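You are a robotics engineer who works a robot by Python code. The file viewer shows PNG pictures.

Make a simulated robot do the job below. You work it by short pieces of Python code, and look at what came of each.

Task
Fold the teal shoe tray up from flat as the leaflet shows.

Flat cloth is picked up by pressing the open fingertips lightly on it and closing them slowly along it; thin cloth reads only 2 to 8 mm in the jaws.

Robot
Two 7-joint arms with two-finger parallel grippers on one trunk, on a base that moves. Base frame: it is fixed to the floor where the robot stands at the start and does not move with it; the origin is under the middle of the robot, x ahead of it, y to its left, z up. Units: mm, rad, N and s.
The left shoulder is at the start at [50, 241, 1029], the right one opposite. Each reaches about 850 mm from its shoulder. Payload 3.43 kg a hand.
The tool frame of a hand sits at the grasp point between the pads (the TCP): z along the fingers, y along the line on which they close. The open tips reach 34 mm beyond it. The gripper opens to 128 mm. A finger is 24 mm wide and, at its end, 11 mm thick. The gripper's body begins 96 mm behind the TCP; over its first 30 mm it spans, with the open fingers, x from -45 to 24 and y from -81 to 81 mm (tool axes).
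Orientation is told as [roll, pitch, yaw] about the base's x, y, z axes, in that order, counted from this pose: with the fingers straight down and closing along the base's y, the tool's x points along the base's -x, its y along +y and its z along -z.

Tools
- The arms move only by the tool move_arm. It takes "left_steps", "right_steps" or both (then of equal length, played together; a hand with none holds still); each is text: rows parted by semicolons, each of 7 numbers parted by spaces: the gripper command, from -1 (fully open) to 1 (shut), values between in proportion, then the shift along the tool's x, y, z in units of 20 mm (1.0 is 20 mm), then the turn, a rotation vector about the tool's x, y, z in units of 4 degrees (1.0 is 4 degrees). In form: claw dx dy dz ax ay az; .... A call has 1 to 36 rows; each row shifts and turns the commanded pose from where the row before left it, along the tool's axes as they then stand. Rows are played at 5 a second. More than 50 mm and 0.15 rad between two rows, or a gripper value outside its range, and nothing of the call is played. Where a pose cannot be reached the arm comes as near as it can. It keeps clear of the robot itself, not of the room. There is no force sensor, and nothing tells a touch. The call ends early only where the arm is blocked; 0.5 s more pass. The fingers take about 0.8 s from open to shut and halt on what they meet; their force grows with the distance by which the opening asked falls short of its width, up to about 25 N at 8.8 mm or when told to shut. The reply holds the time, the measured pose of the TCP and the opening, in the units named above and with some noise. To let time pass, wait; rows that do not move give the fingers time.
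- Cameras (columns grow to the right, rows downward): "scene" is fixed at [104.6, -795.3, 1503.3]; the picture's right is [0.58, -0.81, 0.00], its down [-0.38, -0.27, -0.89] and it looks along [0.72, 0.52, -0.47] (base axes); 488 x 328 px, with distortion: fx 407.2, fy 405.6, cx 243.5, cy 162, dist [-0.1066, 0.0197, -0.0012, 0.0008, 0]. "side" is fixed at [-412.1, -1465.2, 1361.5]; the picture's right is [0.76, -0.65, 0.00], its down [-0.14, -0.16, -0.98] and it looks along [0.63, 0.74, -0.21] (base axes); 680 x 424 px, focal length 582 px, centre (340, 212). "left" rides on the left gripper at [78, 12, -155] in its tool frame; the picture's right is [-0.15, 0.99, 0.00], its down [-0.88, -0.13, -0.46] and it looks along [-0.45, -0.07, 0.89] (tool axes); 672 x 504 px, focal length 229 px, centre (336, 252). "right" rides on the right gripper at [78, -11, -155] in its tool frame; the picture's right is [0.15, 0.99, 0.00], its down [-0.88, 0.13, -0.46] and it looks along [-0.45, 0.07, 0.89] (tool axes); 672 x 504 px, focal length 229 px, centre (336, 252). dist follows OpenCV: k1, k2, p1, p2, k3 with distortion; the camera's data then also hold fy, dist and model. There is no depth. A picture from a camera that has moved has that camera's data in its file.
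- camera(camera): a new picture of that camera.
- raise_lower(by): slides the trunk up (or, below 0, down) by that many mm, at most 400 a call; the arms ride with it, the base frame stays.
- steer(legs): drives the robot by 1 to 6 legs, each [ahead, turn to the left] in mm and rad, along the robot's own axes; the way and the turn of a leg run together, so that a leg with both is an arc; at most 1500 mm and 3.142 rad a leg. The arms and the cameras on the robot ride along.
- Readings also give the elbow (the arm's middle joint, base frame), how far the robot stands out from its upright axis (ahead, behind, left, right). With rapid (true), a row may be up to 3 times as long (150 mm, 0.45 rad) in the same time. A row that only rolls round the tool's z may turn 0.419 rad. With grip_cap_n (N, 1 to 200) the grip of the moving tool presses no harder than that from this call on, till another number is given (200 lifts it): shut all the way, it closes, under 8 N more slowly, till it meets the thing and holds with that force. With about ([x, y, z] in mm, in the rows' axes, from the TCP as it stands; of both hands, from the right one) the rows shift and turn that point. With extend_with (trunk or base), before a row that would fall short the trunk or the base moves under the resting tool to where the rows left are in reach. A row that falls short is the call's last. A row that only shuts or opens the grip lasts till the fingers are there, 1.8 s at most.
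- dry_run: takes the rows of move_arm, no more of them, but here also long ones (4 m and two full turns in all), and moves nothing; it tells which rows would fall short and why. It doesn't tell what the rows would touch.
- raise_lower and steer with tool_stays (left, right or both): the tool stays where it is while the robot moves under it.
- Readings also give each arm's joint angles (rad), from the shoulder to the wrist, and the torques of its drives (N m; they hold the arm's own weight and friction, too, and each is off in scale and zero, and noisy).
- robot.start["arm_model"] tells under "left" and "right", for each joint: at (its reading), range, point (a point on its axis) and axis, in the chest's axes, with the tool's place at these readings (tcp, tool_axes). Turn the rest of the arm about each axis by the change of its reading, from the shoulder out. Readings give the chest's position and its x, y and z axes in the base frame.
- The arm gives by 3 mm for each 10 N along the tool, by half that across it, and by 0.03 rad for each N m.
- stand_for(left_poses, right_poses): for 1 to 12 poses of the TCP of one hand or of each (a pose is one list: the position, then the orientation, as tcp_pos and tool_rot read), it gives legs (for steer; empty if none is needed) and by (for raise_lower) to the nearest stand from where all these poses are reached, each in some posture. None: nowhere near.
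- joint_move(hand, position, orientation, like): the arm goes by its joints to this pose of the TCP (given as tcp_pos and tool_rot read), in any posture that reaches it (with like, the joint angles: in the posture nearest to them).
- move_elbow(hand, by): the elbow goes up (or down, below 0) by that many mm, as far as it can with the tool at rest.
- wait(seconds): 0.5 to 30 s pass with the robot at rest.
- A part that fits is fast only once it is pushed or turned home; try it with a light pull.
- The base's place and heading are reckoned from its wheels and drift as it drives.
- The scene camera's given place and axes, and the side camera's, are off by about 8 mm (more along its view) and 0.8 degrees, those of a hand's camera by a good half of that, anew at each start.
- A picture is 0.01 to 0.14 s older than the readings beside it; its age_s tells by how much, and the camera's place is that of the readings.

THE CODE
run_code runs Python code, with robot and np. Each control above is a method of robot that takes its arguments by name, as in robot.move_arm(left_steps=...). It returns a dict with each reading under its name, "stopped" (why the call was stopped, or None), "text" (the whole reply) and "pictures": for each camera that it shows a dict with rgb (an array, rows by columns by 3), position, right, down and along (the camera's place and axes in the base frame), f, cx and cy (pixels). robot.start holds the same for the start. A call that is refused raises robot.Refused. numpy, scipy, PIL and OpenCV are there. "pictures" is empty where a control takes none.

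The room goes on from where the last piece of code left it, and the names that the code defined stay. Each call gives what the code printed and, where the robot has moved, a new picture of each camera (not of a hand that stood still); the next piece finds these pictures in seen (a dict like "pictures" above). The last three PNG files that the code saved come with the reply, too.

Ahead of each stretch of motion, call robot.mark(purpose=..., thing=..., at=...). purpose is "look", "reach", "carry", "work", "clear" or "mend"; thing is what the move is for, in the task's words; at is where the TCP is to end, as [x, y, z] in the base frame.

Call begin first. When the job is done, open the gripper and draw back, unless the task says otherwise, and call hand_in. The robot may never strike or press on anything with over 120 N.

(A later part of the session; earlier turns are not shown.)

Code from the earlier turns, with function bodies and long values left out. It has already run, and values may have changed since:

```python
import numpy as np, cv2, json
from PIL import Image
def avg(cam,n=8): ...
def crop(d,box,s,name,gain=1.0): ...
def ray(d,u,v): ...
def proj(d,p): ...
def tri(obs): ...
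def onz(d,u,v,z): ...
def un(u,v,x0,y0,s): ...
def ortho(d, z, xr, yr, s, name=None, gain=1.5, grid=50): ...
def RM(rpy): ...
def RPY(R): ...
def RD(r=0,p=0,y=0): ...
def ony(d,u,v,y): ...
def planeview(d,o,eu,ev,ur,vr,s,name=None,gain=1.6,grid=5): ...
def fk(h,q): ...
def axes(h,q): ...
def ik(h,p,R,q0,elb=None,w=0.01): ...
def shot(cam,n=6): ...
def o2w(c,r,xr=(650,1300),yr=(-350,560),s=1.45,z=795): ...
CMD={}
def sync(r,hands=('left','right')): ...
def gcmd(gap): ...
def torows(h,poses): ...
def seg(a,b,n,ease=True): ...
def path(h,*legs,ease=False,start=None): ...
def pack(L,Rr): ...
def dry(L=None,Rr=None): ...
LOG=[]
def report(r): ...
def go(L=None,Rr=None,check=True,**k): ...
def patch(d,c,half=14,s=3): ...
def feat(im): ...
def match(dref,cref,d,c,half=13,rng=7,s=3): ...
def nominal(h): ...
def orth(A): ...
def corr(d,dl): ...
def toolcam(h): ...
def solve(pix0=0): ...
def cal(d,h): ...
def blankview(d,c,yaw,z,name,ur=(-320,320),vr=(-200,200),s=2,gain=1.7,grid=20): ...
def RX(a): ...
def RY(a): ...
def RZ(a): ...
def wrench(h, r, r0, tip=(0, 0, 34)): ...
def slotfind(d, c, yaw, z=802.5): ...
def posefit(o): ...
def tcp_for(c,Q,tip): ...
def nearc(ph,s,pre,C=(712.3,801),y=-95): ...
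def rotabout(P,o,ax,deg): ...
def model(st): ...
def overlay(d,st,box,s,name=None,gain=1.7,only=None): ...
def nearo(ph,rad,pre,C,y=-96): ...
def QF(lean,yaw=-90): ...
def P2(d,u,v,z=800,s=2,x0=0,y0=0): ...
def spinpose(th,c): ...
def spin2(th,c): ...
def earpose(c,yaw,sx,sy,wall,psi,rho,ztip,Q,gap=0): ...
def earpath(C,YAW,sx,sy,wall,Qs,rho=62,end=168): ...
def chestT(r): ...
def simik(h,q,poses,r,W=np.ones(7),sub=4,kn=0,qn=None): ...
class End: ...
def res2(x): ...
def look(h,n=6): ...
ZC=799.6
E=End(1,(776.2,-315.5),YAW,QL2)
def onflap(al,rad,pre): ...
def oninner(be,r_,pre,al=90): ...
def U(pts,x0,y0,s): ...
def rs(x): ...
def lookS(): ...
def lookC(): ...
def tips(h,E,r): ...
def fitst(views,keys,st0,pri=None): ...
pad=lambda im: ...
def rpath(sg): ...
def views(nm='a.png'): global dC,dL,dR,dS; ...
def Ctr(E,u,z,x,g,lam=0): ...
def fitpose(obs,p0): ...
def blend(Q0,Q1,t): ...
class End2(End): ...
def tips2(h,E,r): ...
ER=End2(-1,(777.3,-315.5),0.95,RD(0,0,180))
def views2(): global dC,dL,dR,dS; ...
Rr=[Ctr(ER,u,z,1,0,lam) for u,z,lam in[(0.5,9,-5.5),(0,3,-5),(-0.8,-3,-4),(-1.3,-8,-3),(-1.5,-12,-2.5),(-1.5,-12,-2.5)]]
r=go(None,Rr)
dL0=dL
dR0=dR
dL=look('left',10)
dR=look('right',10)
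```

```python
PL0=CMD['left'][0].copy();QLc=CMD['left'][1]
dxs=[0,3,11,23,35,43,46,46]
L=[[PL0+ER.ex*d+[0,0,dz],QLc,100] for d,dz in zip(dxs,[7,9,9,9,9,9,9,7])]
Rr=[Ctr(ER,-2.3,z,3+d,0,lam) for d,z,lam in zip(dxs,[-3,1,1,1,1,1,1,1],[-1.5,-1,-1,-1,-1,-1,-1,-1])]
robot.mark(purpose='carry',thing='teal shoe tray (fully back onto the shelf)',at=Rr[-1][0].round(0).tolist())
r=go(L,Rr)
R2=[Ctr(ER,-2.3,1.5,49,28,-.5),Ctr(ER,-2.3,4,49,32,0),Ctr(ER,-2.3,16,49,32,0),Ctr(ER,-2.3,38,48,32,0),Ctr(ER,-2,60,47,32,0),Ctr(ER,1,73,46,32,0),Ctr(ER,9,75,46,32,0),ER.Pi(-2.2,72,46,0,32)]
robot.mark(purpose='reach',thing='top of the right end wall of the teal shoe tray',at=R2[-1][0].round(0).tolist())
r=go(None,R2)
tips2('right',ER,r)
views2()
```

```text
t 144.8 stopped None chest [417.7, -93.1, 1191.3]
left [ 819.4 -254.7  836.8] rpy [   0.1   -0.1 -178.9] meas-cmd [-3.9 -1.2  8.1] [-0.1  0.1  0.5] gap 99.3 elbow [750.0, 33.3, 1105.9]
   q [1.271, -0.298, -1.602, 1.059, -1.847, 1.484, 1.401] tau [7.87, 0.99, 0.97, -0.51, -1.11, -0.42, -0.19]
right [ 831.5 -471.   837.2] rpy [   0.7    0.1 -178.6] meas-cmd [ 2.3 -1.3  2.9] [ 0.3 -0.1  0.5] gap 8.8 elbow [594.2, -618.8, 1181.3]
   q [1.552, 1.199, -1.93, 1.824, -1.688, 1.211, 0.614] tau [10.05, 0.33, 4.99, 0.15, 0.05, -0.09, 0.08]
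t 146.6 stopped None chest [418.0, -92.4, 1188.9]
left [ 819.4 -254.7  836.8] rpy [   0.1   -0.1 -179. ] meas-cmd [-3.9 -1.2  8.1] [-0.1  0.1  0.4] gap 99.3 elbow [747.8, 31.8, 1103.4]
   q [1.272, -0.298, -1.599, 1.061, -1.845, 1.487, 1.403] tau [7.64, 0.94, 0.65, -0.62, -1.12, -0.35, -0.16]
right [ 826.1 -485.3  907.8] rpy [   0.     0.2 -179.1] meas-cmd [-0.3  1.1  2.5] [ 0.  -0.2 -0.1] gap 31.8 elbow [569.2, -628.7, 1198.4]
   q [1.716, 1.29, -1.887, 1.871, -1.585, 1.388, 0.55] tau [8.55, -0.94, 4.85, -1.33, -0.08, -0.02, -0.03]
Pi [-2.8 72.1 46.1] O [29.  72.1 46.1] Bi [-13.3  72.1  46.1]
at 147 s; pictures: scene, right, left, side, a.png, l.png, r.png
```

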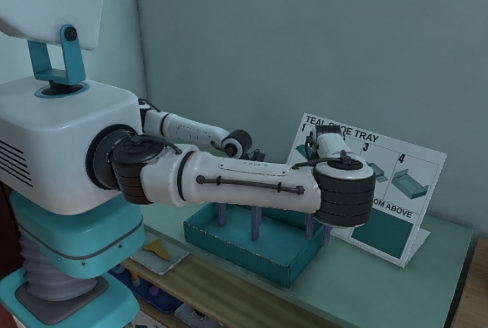

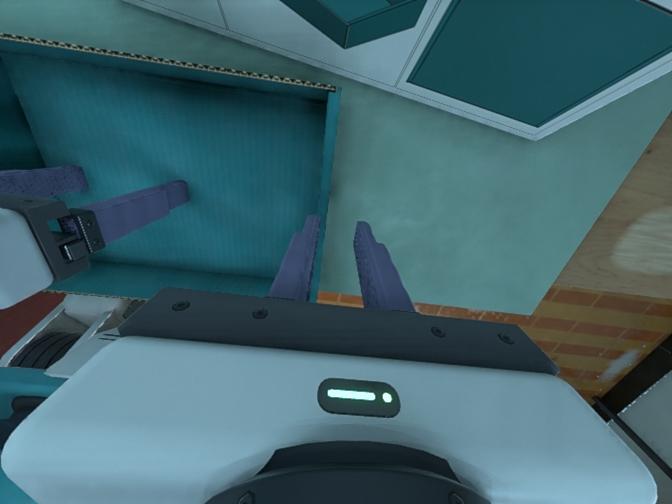

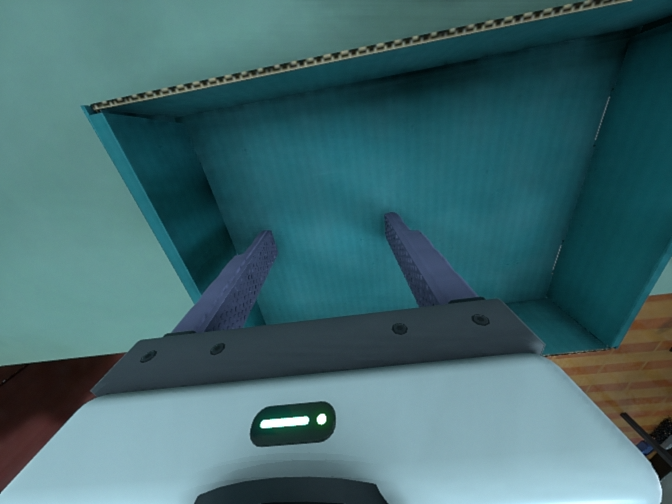

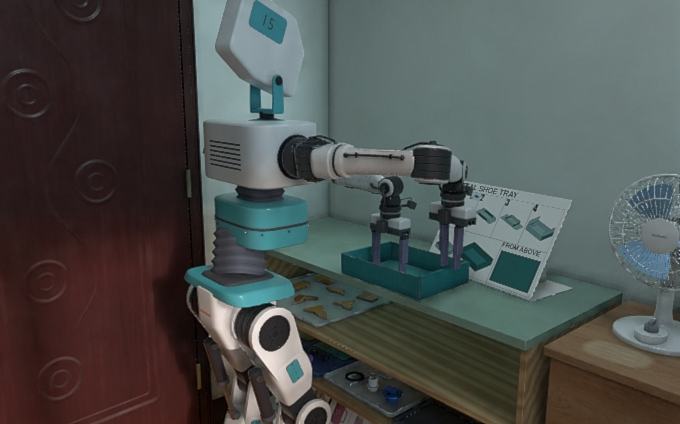

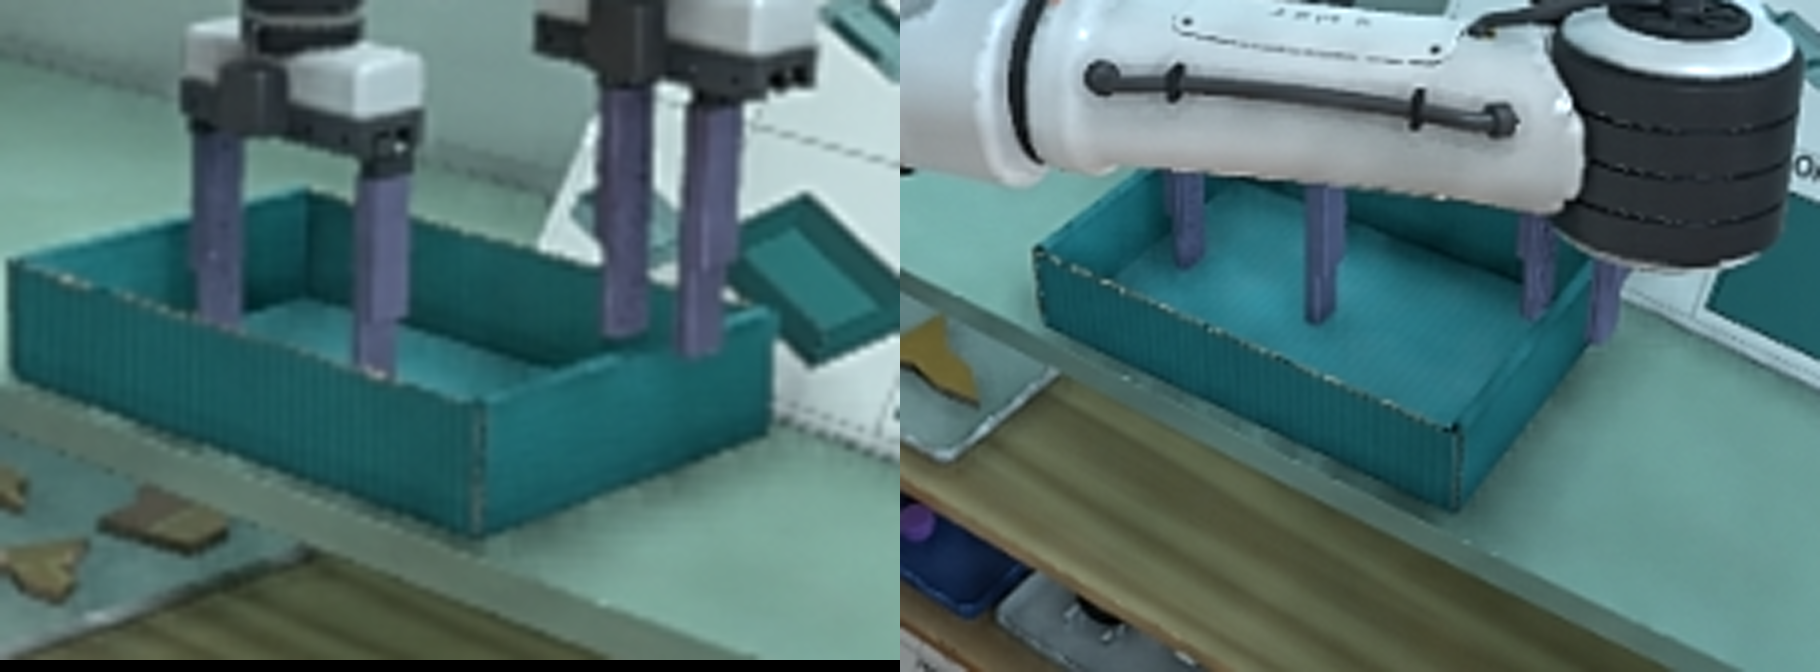

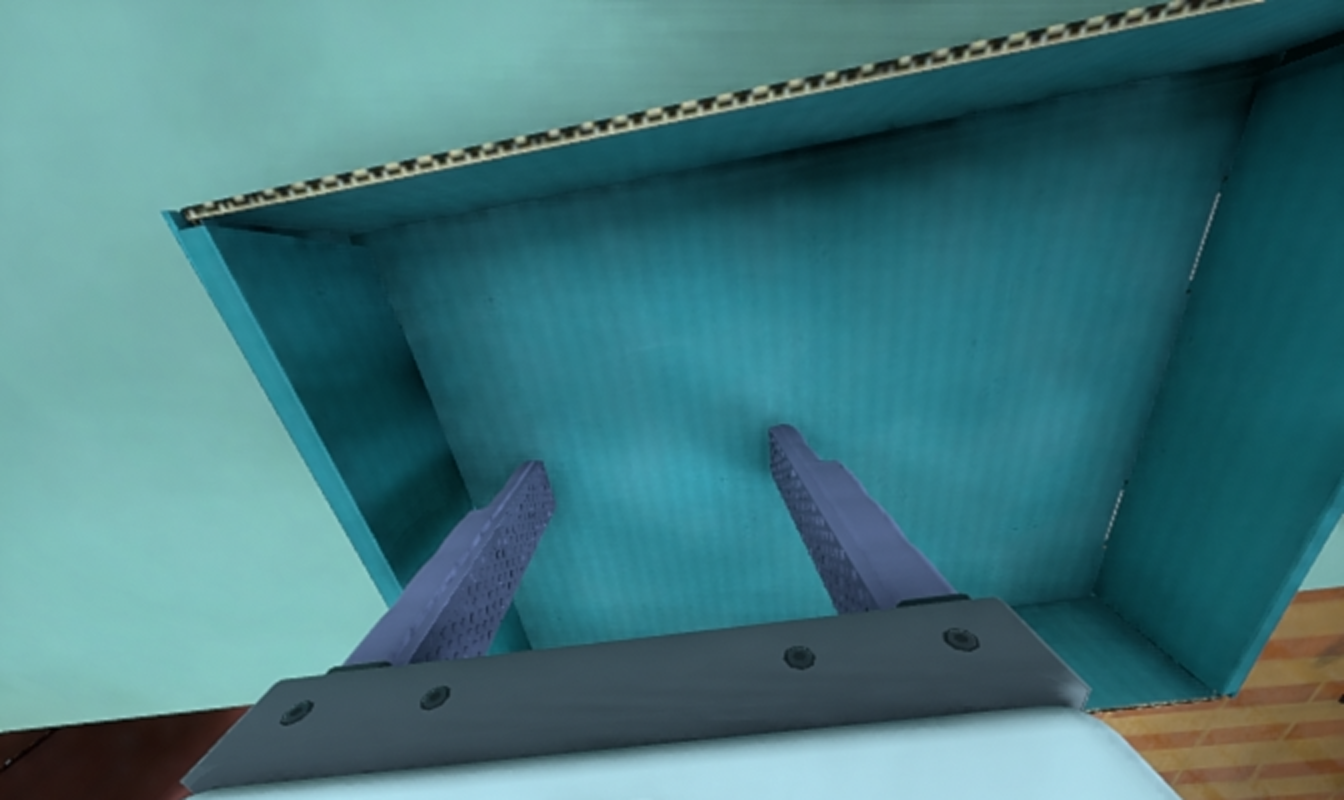

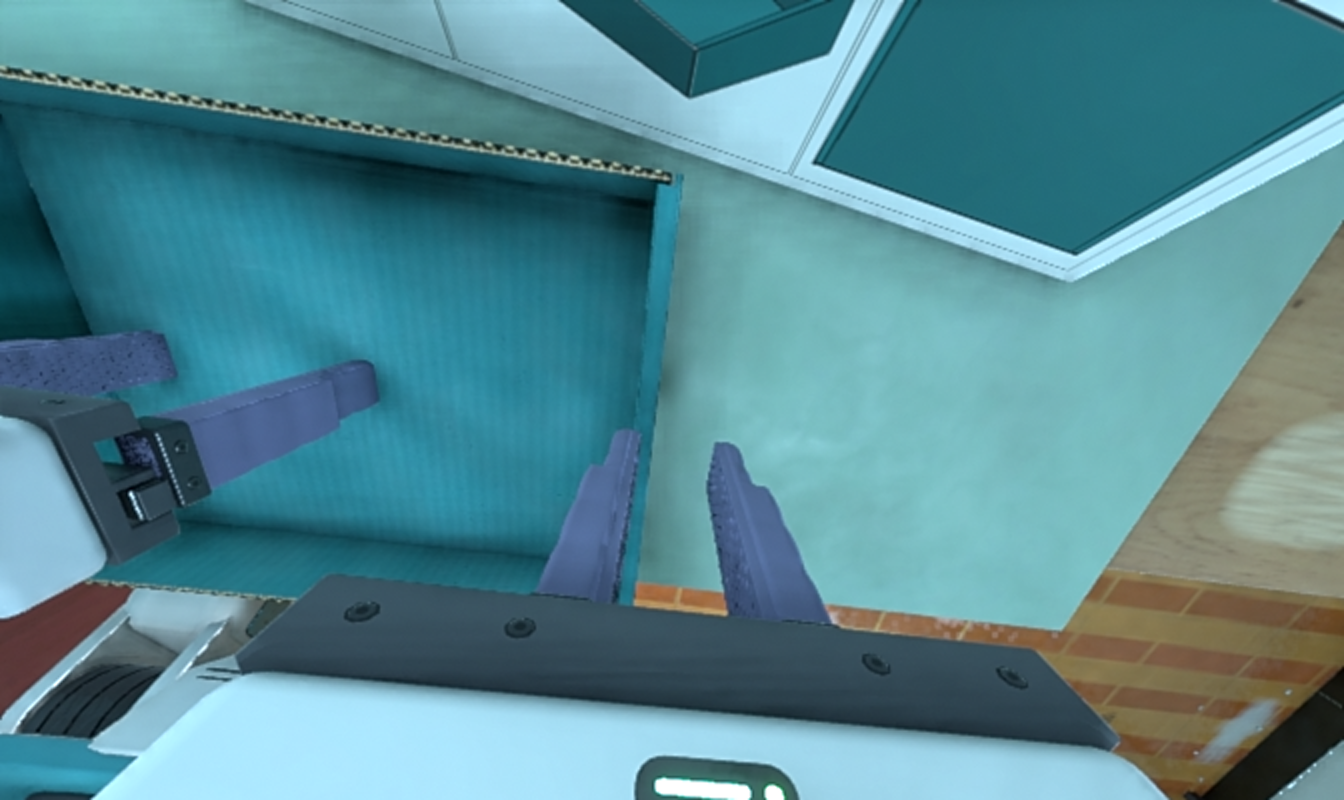

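```python
overlay(dR,None,(295,170,375,250),12,'z.png',1.7)
R=RM(r['right_tool_rot']);p=np.array(r['right_tcp_pos'])
print('tip',[((proj(dR,p+R@np.array([12,y,34]))[0]-[295,170]+.5)*12).round(0).tolist() for y in(-26.4,-15.9,15.9)])
for u in(-8,-4,0,2): print(u,[((proj(dR,ER.W(u,62.5,x))[0]-[295,170]+.5)*12).round(0).tolist() for x in(60,75,90)])
```

```text
tip [[158.0, 546.0], [301.0, 566.0], [729.0, 624.0]]
-8 [[243.0, 492.0], [264.0, 296.0], [286.0, 85.0]]
-4 [[296.0, 500.0], [318.0, 303.0], [342.0, 93.0]]
0 [[348.0, 507.0], [372.0, 311.0], [398.0, 102.0]]
2 [[374.0, 510.0], [399.0, 315.0], [425.0, 106.0]]
at 147 s; pictures: z.png
```

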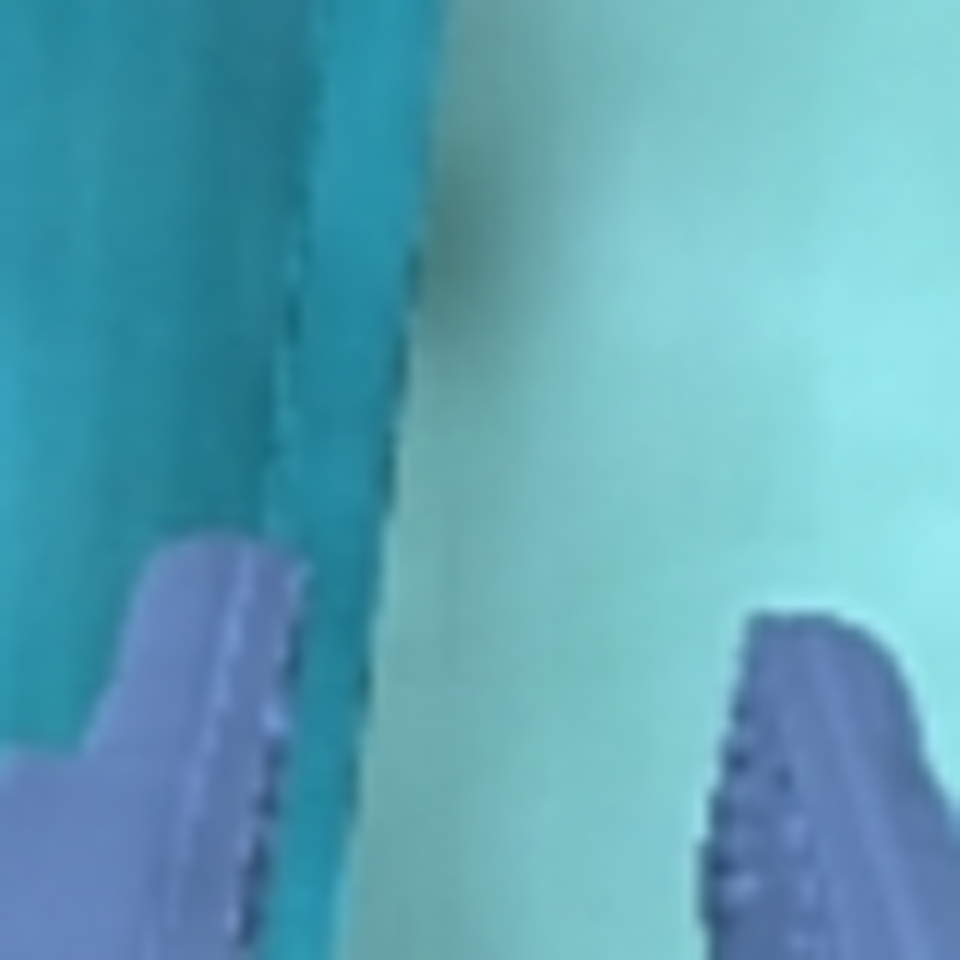

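```python
Rr=[ER.Pi(u,z,46,0,32) for u,z in[(0.2,68),(0.4,62),(0.4,56),(0.4,50),(0.4,46),(0.4,46)]]
robot.mark(purpose='work',thing='top of the right inner wall (press tabs home)',at=[826,-488,898])
r=go(None,Rr)
tips2('right',ER,r);print(wrench('right',r,LOG[-2][0],(0,-18,34)).round(1))
dL0=dL;dR0=dR;dL=look('left',10);dR=look('right',10)
Image.fromarray(np.hstack([overlay(dR0,None,(280,60,400,290),5,None,1.8),overlay(dR,None,(280,60,400,290),5,None,1.8)])).save('z.png')
Image.fromarray(np.hstack([overlay(dL0,None,(520,60,660,300),5,None,2.2),overlay(dL,None,(520,60,660,300),5,None,2.2)])).save('l.png')
```

```text
t 148.0 stopped None chest [415.7, -91.6, 1189.7]
left [ 819.3 -254.7  836.8] rpy [   0.     0.2 -179. ] meas-cmd [-4.  -1.2  8.1] [ 0.  -0.2  0.4] gap 99.3 elbow [748.1, 31.9, 1102.4]
   q [1.271, -0.304, -1.602, 1.049, -1.848, 1.484, 1.398] tau [7.78, 0.41, 0.4, -0.29, -0.47, 0.73, -0.11]
right [ 827.8 -487.8  898.4] rpy [  -0.9    0.5 -179.2] meas-cmd [ 1.3  1.2 19.1] [ 0.9 -0.4 -0.1] gap 31.6 elbow [566.8, -627.4, 1197.7]
   q [1.682, 1.29, -1.885, 1.845, -1.583, 1.351, 0.522] tau [-2.42, -1.9, -3.28, -1.37, -0.87, -1.31, -0.09]
Pi [-0.7 62.9 47.9] O [30.9 62.5 47.9] Bi [-11.2  63.1  48. ]
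[-5.6 -2.8 33.4]
at 148 s; pictures: scene, right, side, z.png, l.png
```

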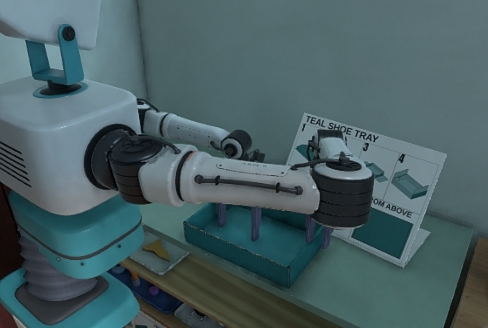

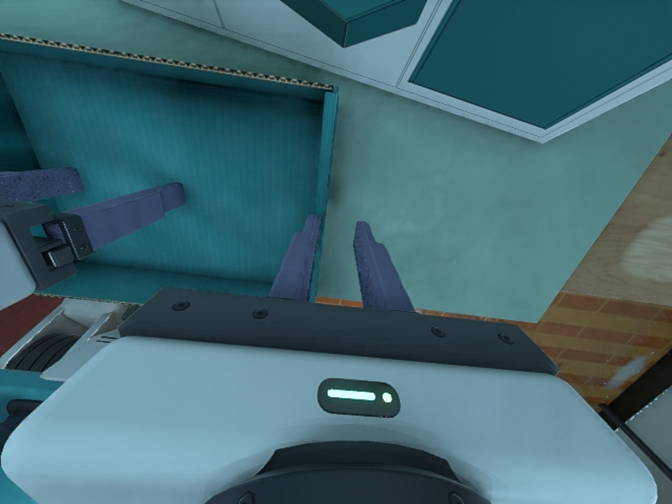

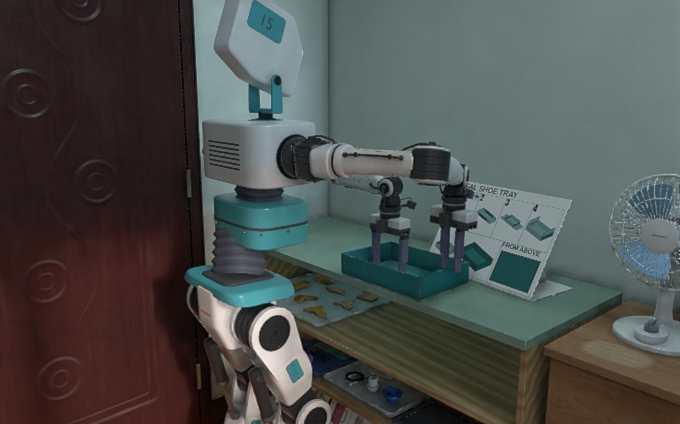

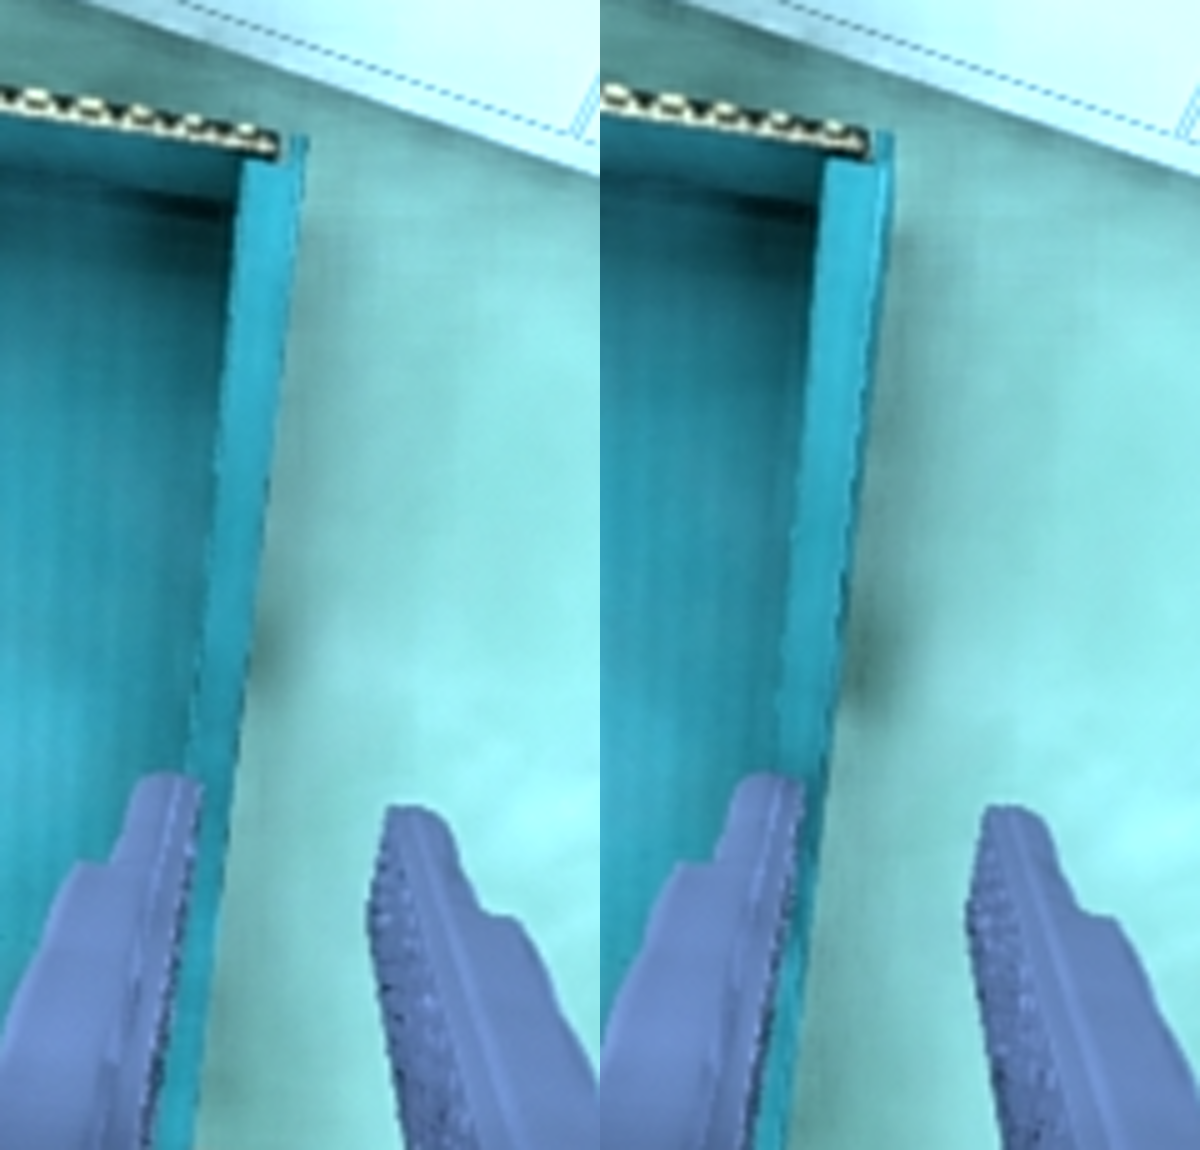

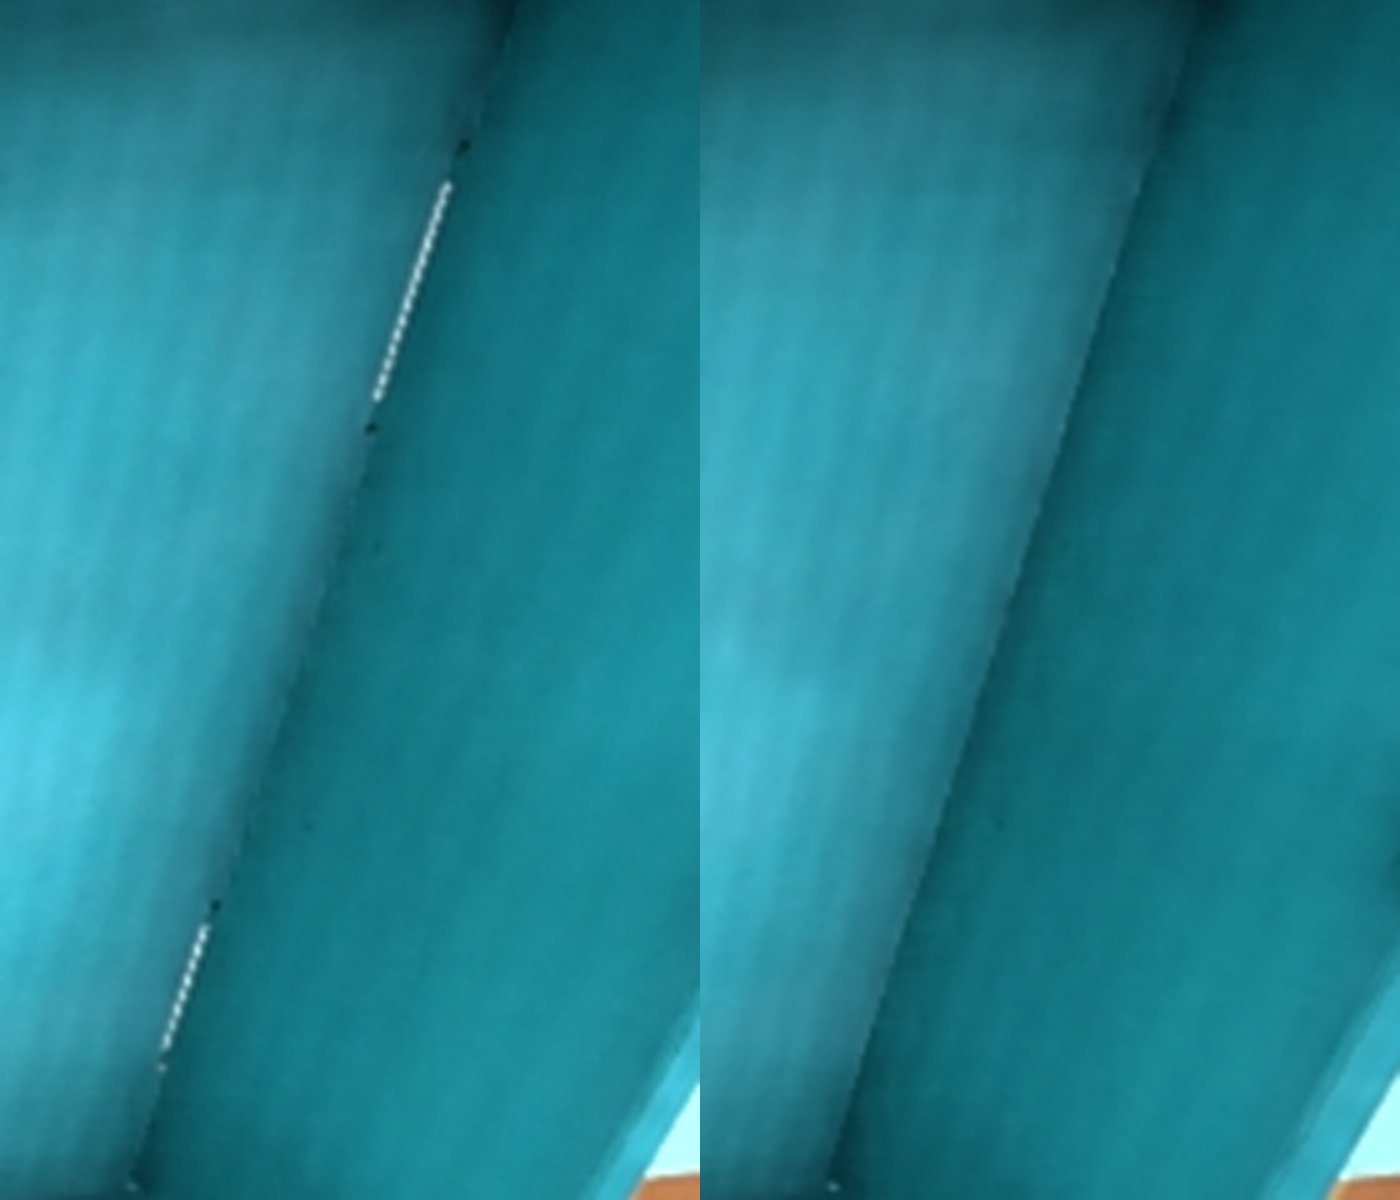

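```python
dL=look('left',16);dR=look('right',16)
overlay(dL,None,(70,90,290,340),5,'l.png',2.3)
overlay(dR,None,(0,30,110,200),7,'r.png',2.3)
```

```text
at 148 s; pictures: l.png, r.png
```

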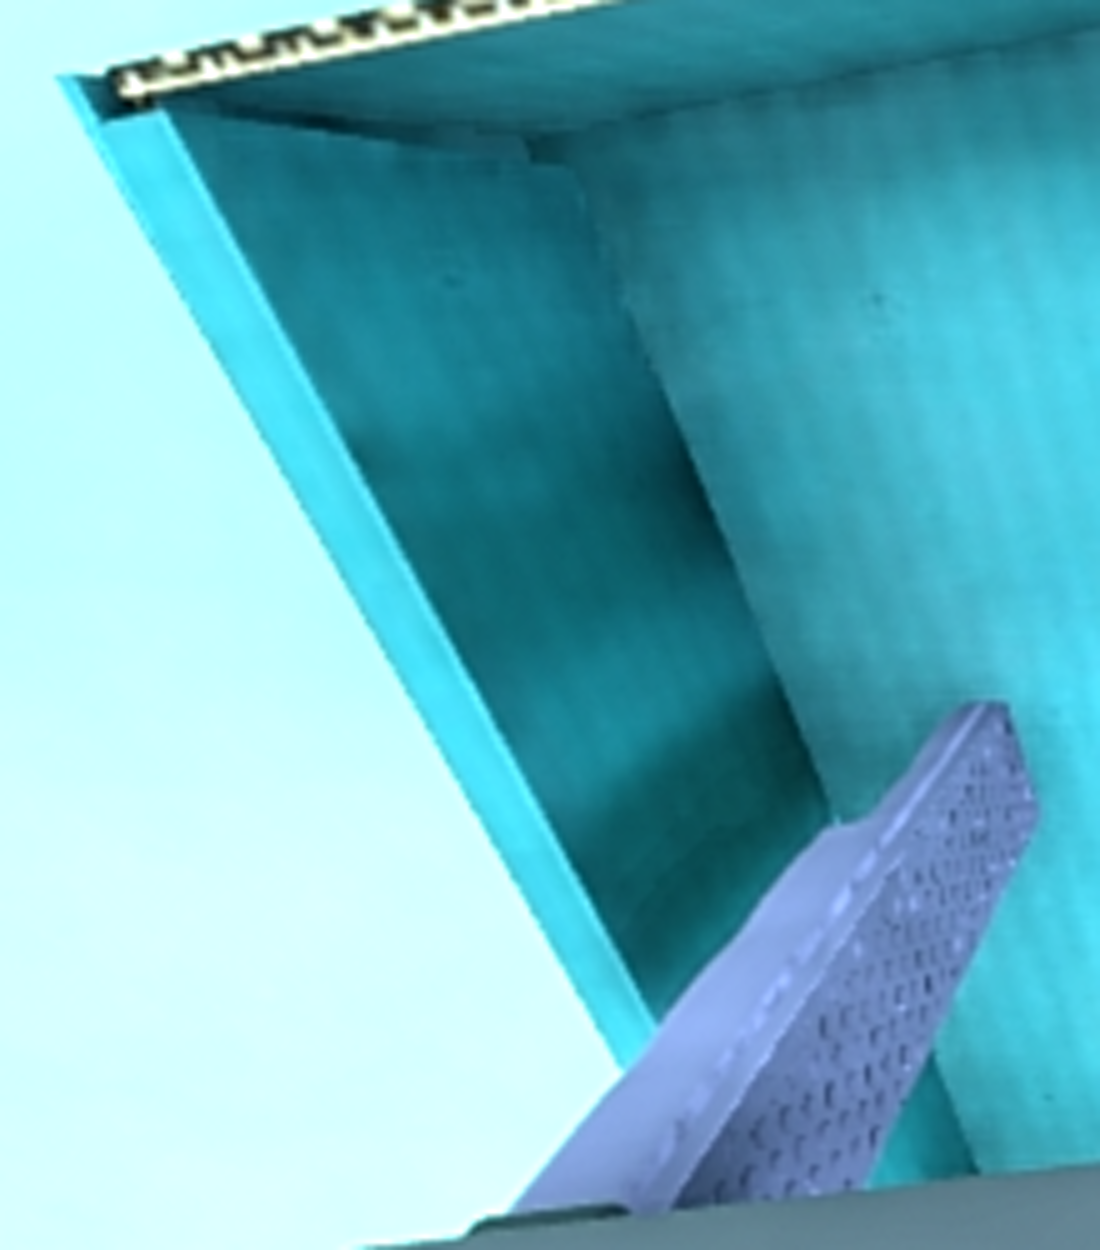

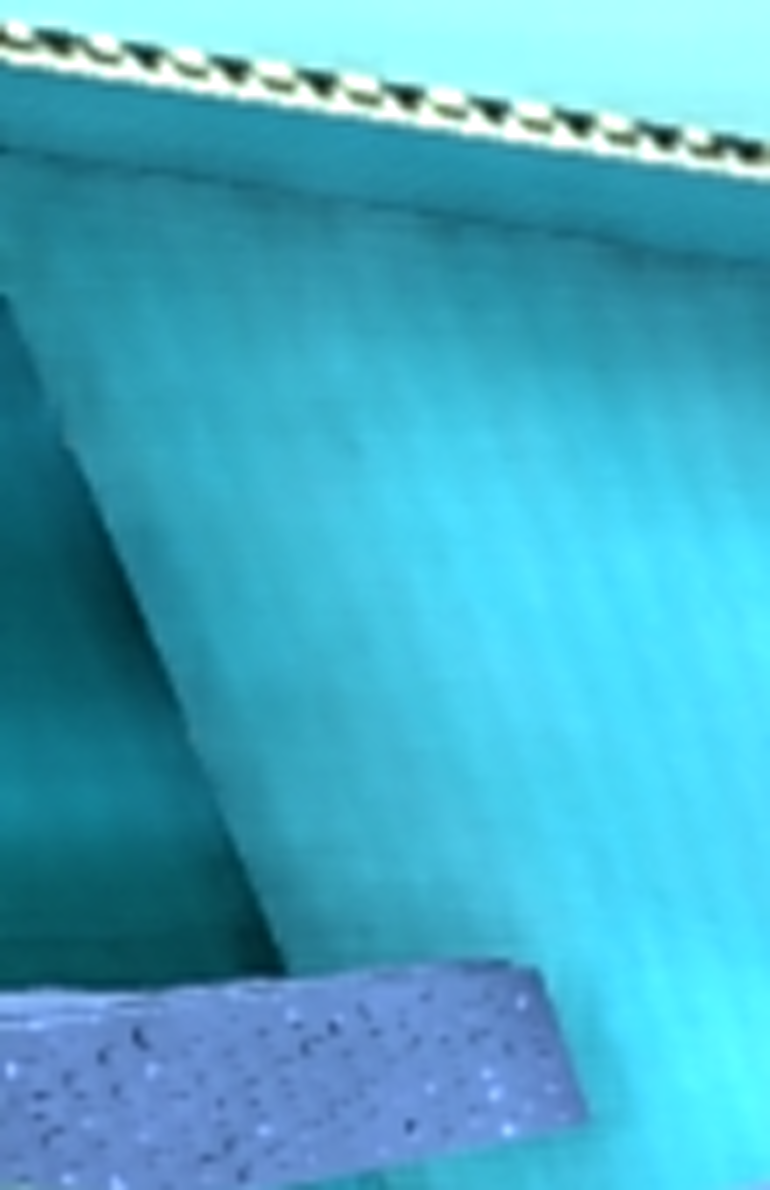

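```python
P0,Q0,g0=CMD['right']
Rr=[[P0+np.array(d),Q0,g] for d,g in[((0,0,14),32),((0,0,32),32),((-3,-2,56),60),((-14,-9,84),90),((-32,-20,108),128),((-52,-33,124),128),((-66,-42,132),128),((-70,-45,134),128)]]
robot.mark(purpose='clear',thing='teal shoe tray',at=Rr[-1][0].round(0).tolist())
r=go(None,Rr)
dL0=dL;dL=look('left',16);dR=look('right',12)
Image.fromarray(np.hstack([overlay(dL0,None,(520,60,660,300),5,None,2.2),overlay(dL,None,(520,60,660,300),5,None,2.2)])).save('l.png')
overlay(dR,None,(60,0,420,280),4,'r.png',1.7)
```

```text
t 149.9 stopped None chest [418.1, -92.5, 1189.4]
left [ 819.5 -254.7  836.8] rpy [   0.    0. -179.] meas-cmd [-3.8 -1.2  8.1] [0.  0.  0.4] gap 99.3 elbow [750.6, 36.6, 1102.0]
   q [1.272, -0.298, -1.599, 1.061, -1.845, 1.487, 1.401] tau [7.79, 0.47, 0.6, -0.62, -1.12, -0.26, -0.13]
right [ 756.8 -533.6 1016. ] rpy [  -0.1    0.4 -179. ] meas-cmd [0.3 0.4 2.7] [ 0.1 -0.4  0. ] gap 127.8 elbow [482.8, -643.8, 1193.8]
   q [1.887, 1.573, -1.674, 2.019, -1.48, 1.756, 0.429] tau [5.69, -3.74, 4.54, -1.76, 0.08, 0.13, 0.02]
at 150 s; pictures: scene, right, side, l.png, r.png
```

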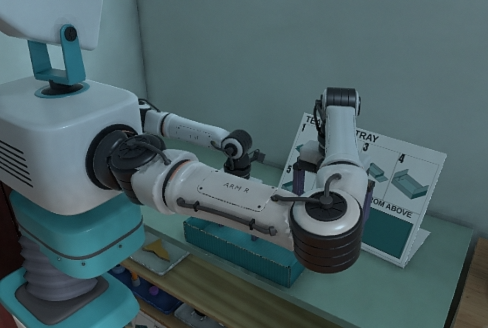

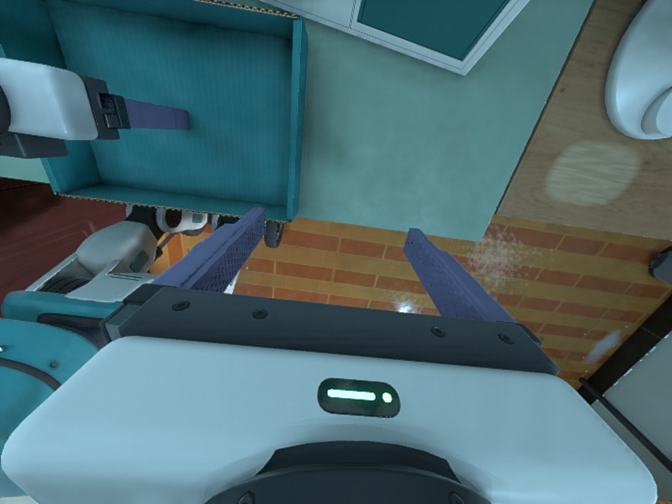

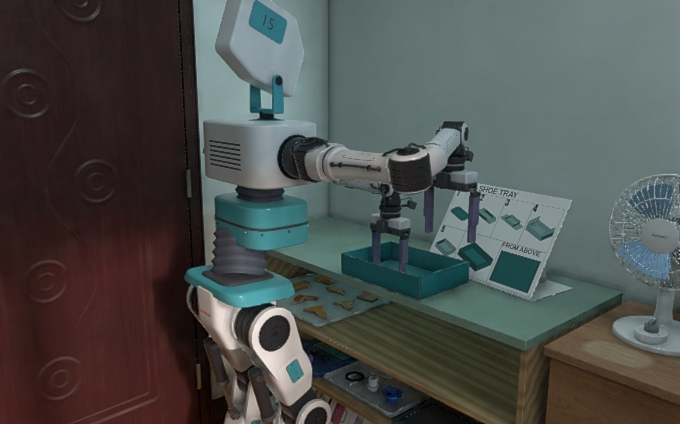

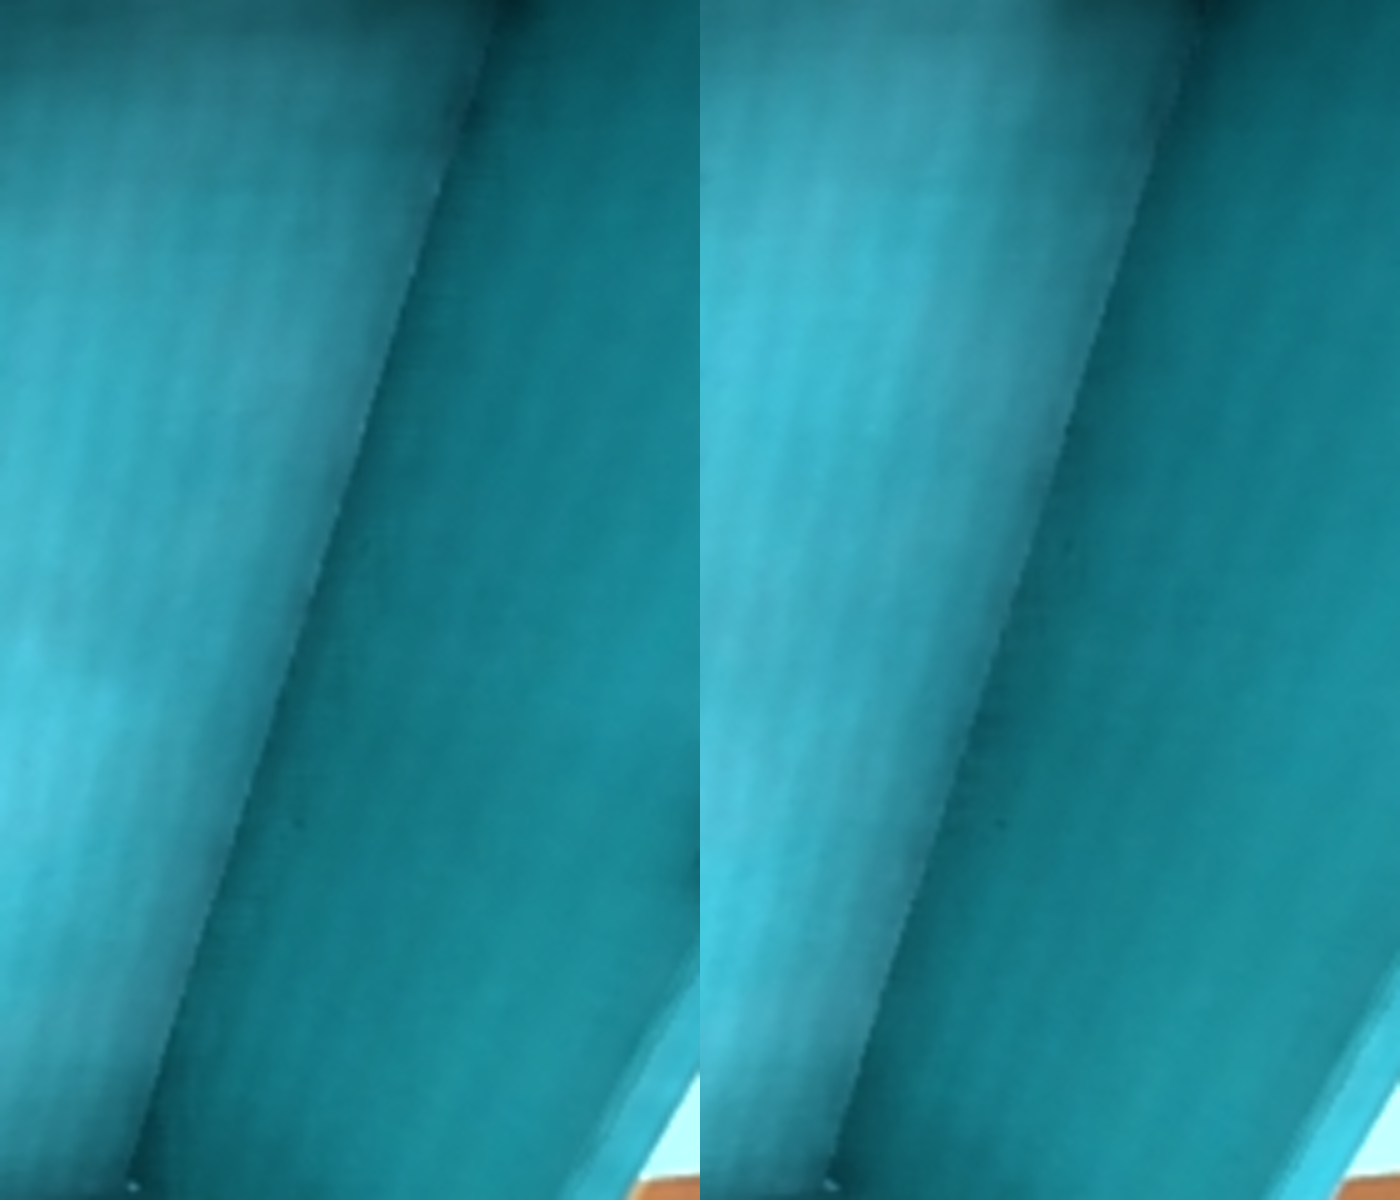

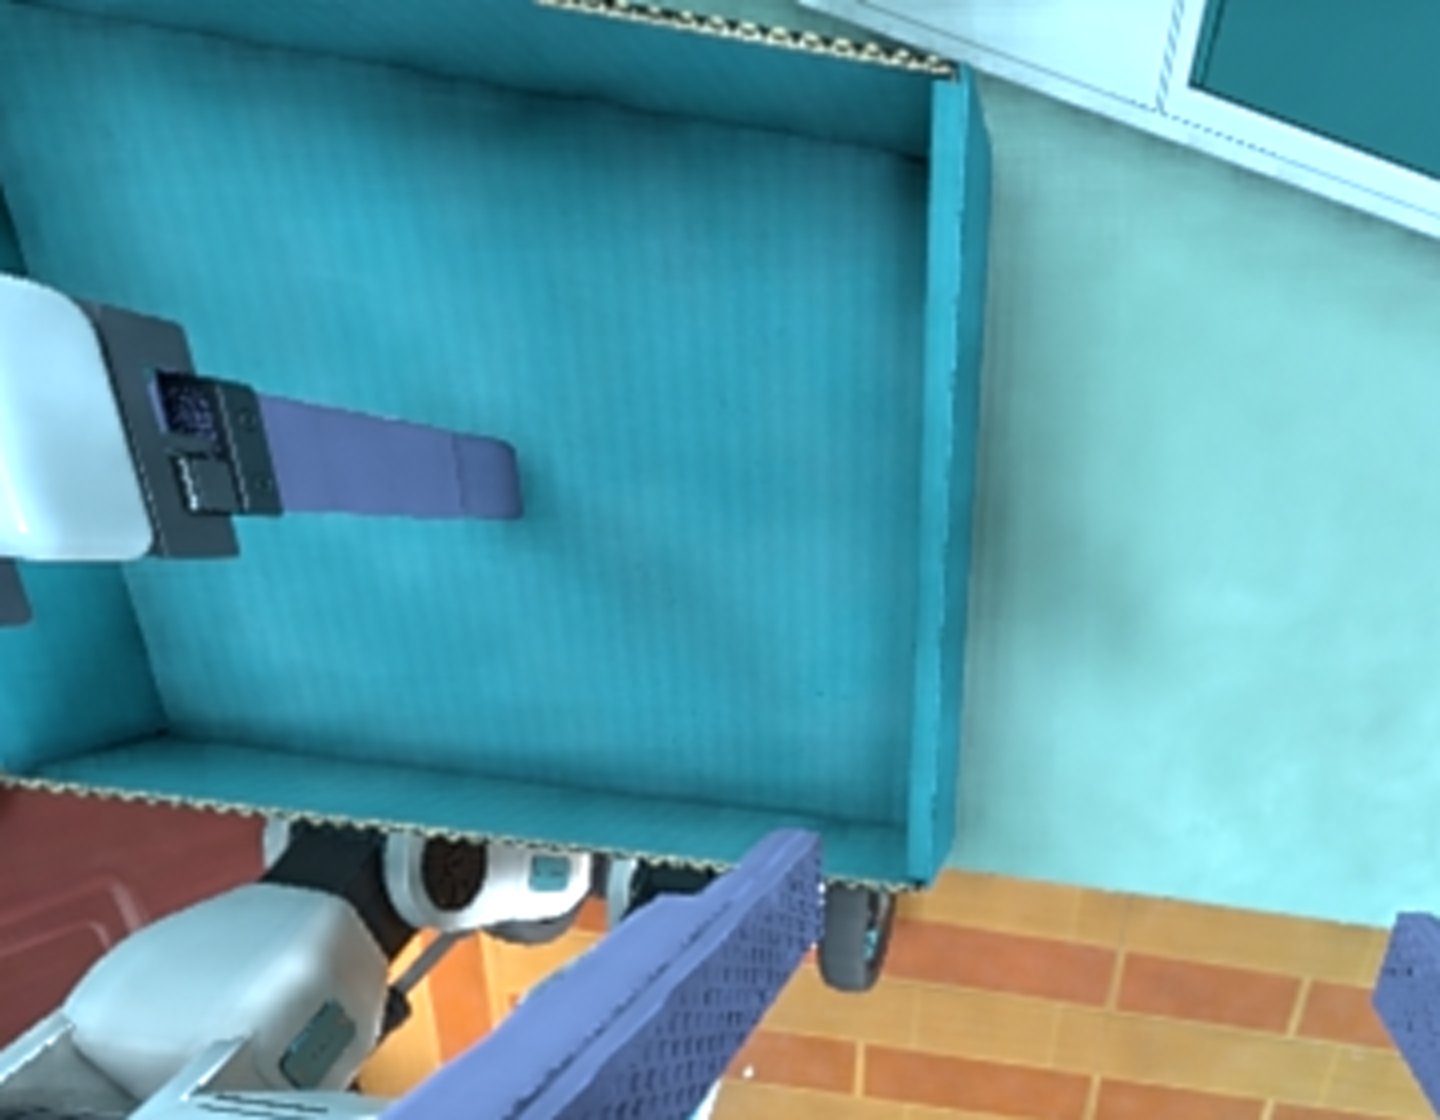

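```python
for nm,u,v in[('in',163,110),('in',410,575),('in',655,1030),('out',100,123),('out',365,605),('out',622,1068),('outer corner',57,75)]:
    p=onz(dL0,*un(u,v,70,90,5),ZC+63);print(nm,E.loc(p).round(1))
def edgefit(d,p0,p1,n=60,w=3):
    g=d['rgb'].astype(float).sum(2);out=[]
    from scipy.ndimage import map_coordinates
    for t in np.linspace(0,1,n):
        c=np.array(p0)*(1-t)+np.array(p1)*t;xs=np.arange(-w,w+.01,.1)
        pr=map_coordinates(g,[np.full_like(xs,c[1]),c[0]+xs],order=1)
        a,b=pr[:8].mean(),pr[-8:].mean();out.append(np.clip((pr-b)/(a-b),0,1).sum()*.1-w)
    return np.array(out)
print(edgefit(dL,un(478,100,520,60,5),un(160,1080,520,60,5),40).round(1))
print(edgefit(dL,un(605,260,70,90,5),un(820,790,70,90,5),40).round(1))
```

```text
in [ -4.7  60.9 146.3]
in [ -5.4  60.9 100.7]
in [-6.8 60.9 35.5]
out [  1.9  60.9 146.1]
out [ 1.5 60.9 98.1]
out [ 0.5 60.9 29.8]
outer corner [  3.5  60.9 150.3]
[-0.6 -1.4 -1.6 -1.4 -1.3 -1.2 -1.2 -1.2 -1.4 -1.1 -1.4 -1.4 -1.2 -1.4 -0.8 -0.9 -0.7 -0.9 -0.2 -0.5 -0.9 -0.6 -0.6 -0.9 -0.8 -1.  -0.4 -0.8 -0.8
 -0.6 -1.1 -0.9 -1.4 -1.2 -1.3 -1.3 -1.3 -1.4 -1.3 -0.9]
[-0.2  0.4  0.7 -0.1  0.8  0.6  0.9  1.2  1.7  1.5  1.2  1.   1.4  1.3  1.3  1.2  1.3  1.2  1.3  1.   1.2  1.2  1.2  1.1  1.1  1.1  1.2  0.9  1.1
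  0.9  1.1  1.1  1.1  1.1  0.9  0.8  1.2  0.9  1.1  0.9]
at 150 s; pictures: none, as the robot has not moved
```

```python
Qy=RZ(0.9)@E.Q(0)
def Cy(u,z,x,g): return [E.W(u,z,x)-Qy@np.array([0,0,34])-E.off,Qy,g]
L=[Cy(u,z,44,g) for u,z,g in[(-95,4,100),(-94,20,80),(-88,42,55),(-76,62,32),(-56,74,32),(-30,78,32),(-5,78,32),(10,75,32),(14.6,70,32),(14.8,63,32),(14.8,56,32),(14.8,50,32),(14.8,47,32),(14.8,47,32)]]
robot.mark(purpose='work',thing='top of the left inner wall (press tabs home)',at=[820,-143,898])
r=go(L)
tips('left',E,r)
dL=look('left',12);dR0=dR;dR=look('right',12)
overlay(dL,None,(260,60,400,300),5,'z.png',1.8)
overlay(dR,None,(0,0,340,240),4,'r.png',1.8)
```

```text
t 152.8 stopped None chest [417.1, -91.5, 1189.1]
left [ 818.5 -144.2  899.2] rpy [   1.4    0.2 -178.6] meas-cmd [-1.8 -0.1 17.5] [-1.4 -0.3 -0. ] gap 31.3 elbow [773.9, 157.2, 1122.4]
   q [1.36, 0.105, -1.511, 1.592, -1.78, 1.59, 1.511] tau [1.41, 0.56, -3.68, -1.11, -0.92, -0.87, -0.02]
right [ 756.5 -533.4 1015.9] rpy [   0.1    0.2 -179.1] meas-cmd [0.  0.6 2.6] [-0.1 -0.2 -0.1] gap 127.8 elbow [481.8, -644.8, 1192.7]
   q [1.883, 1.569, -1.677, 2.018, -1.48, 1.754, 0.431] tau [5.49, -2.39, 4.38, -1.49, 0.06, 0.06, -0.06]
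Pi [-3.1 63.9 44.3] O [28.2 63.1 43.8]
at 153 s; pictures: scene, left, side, z.png, r.png
```

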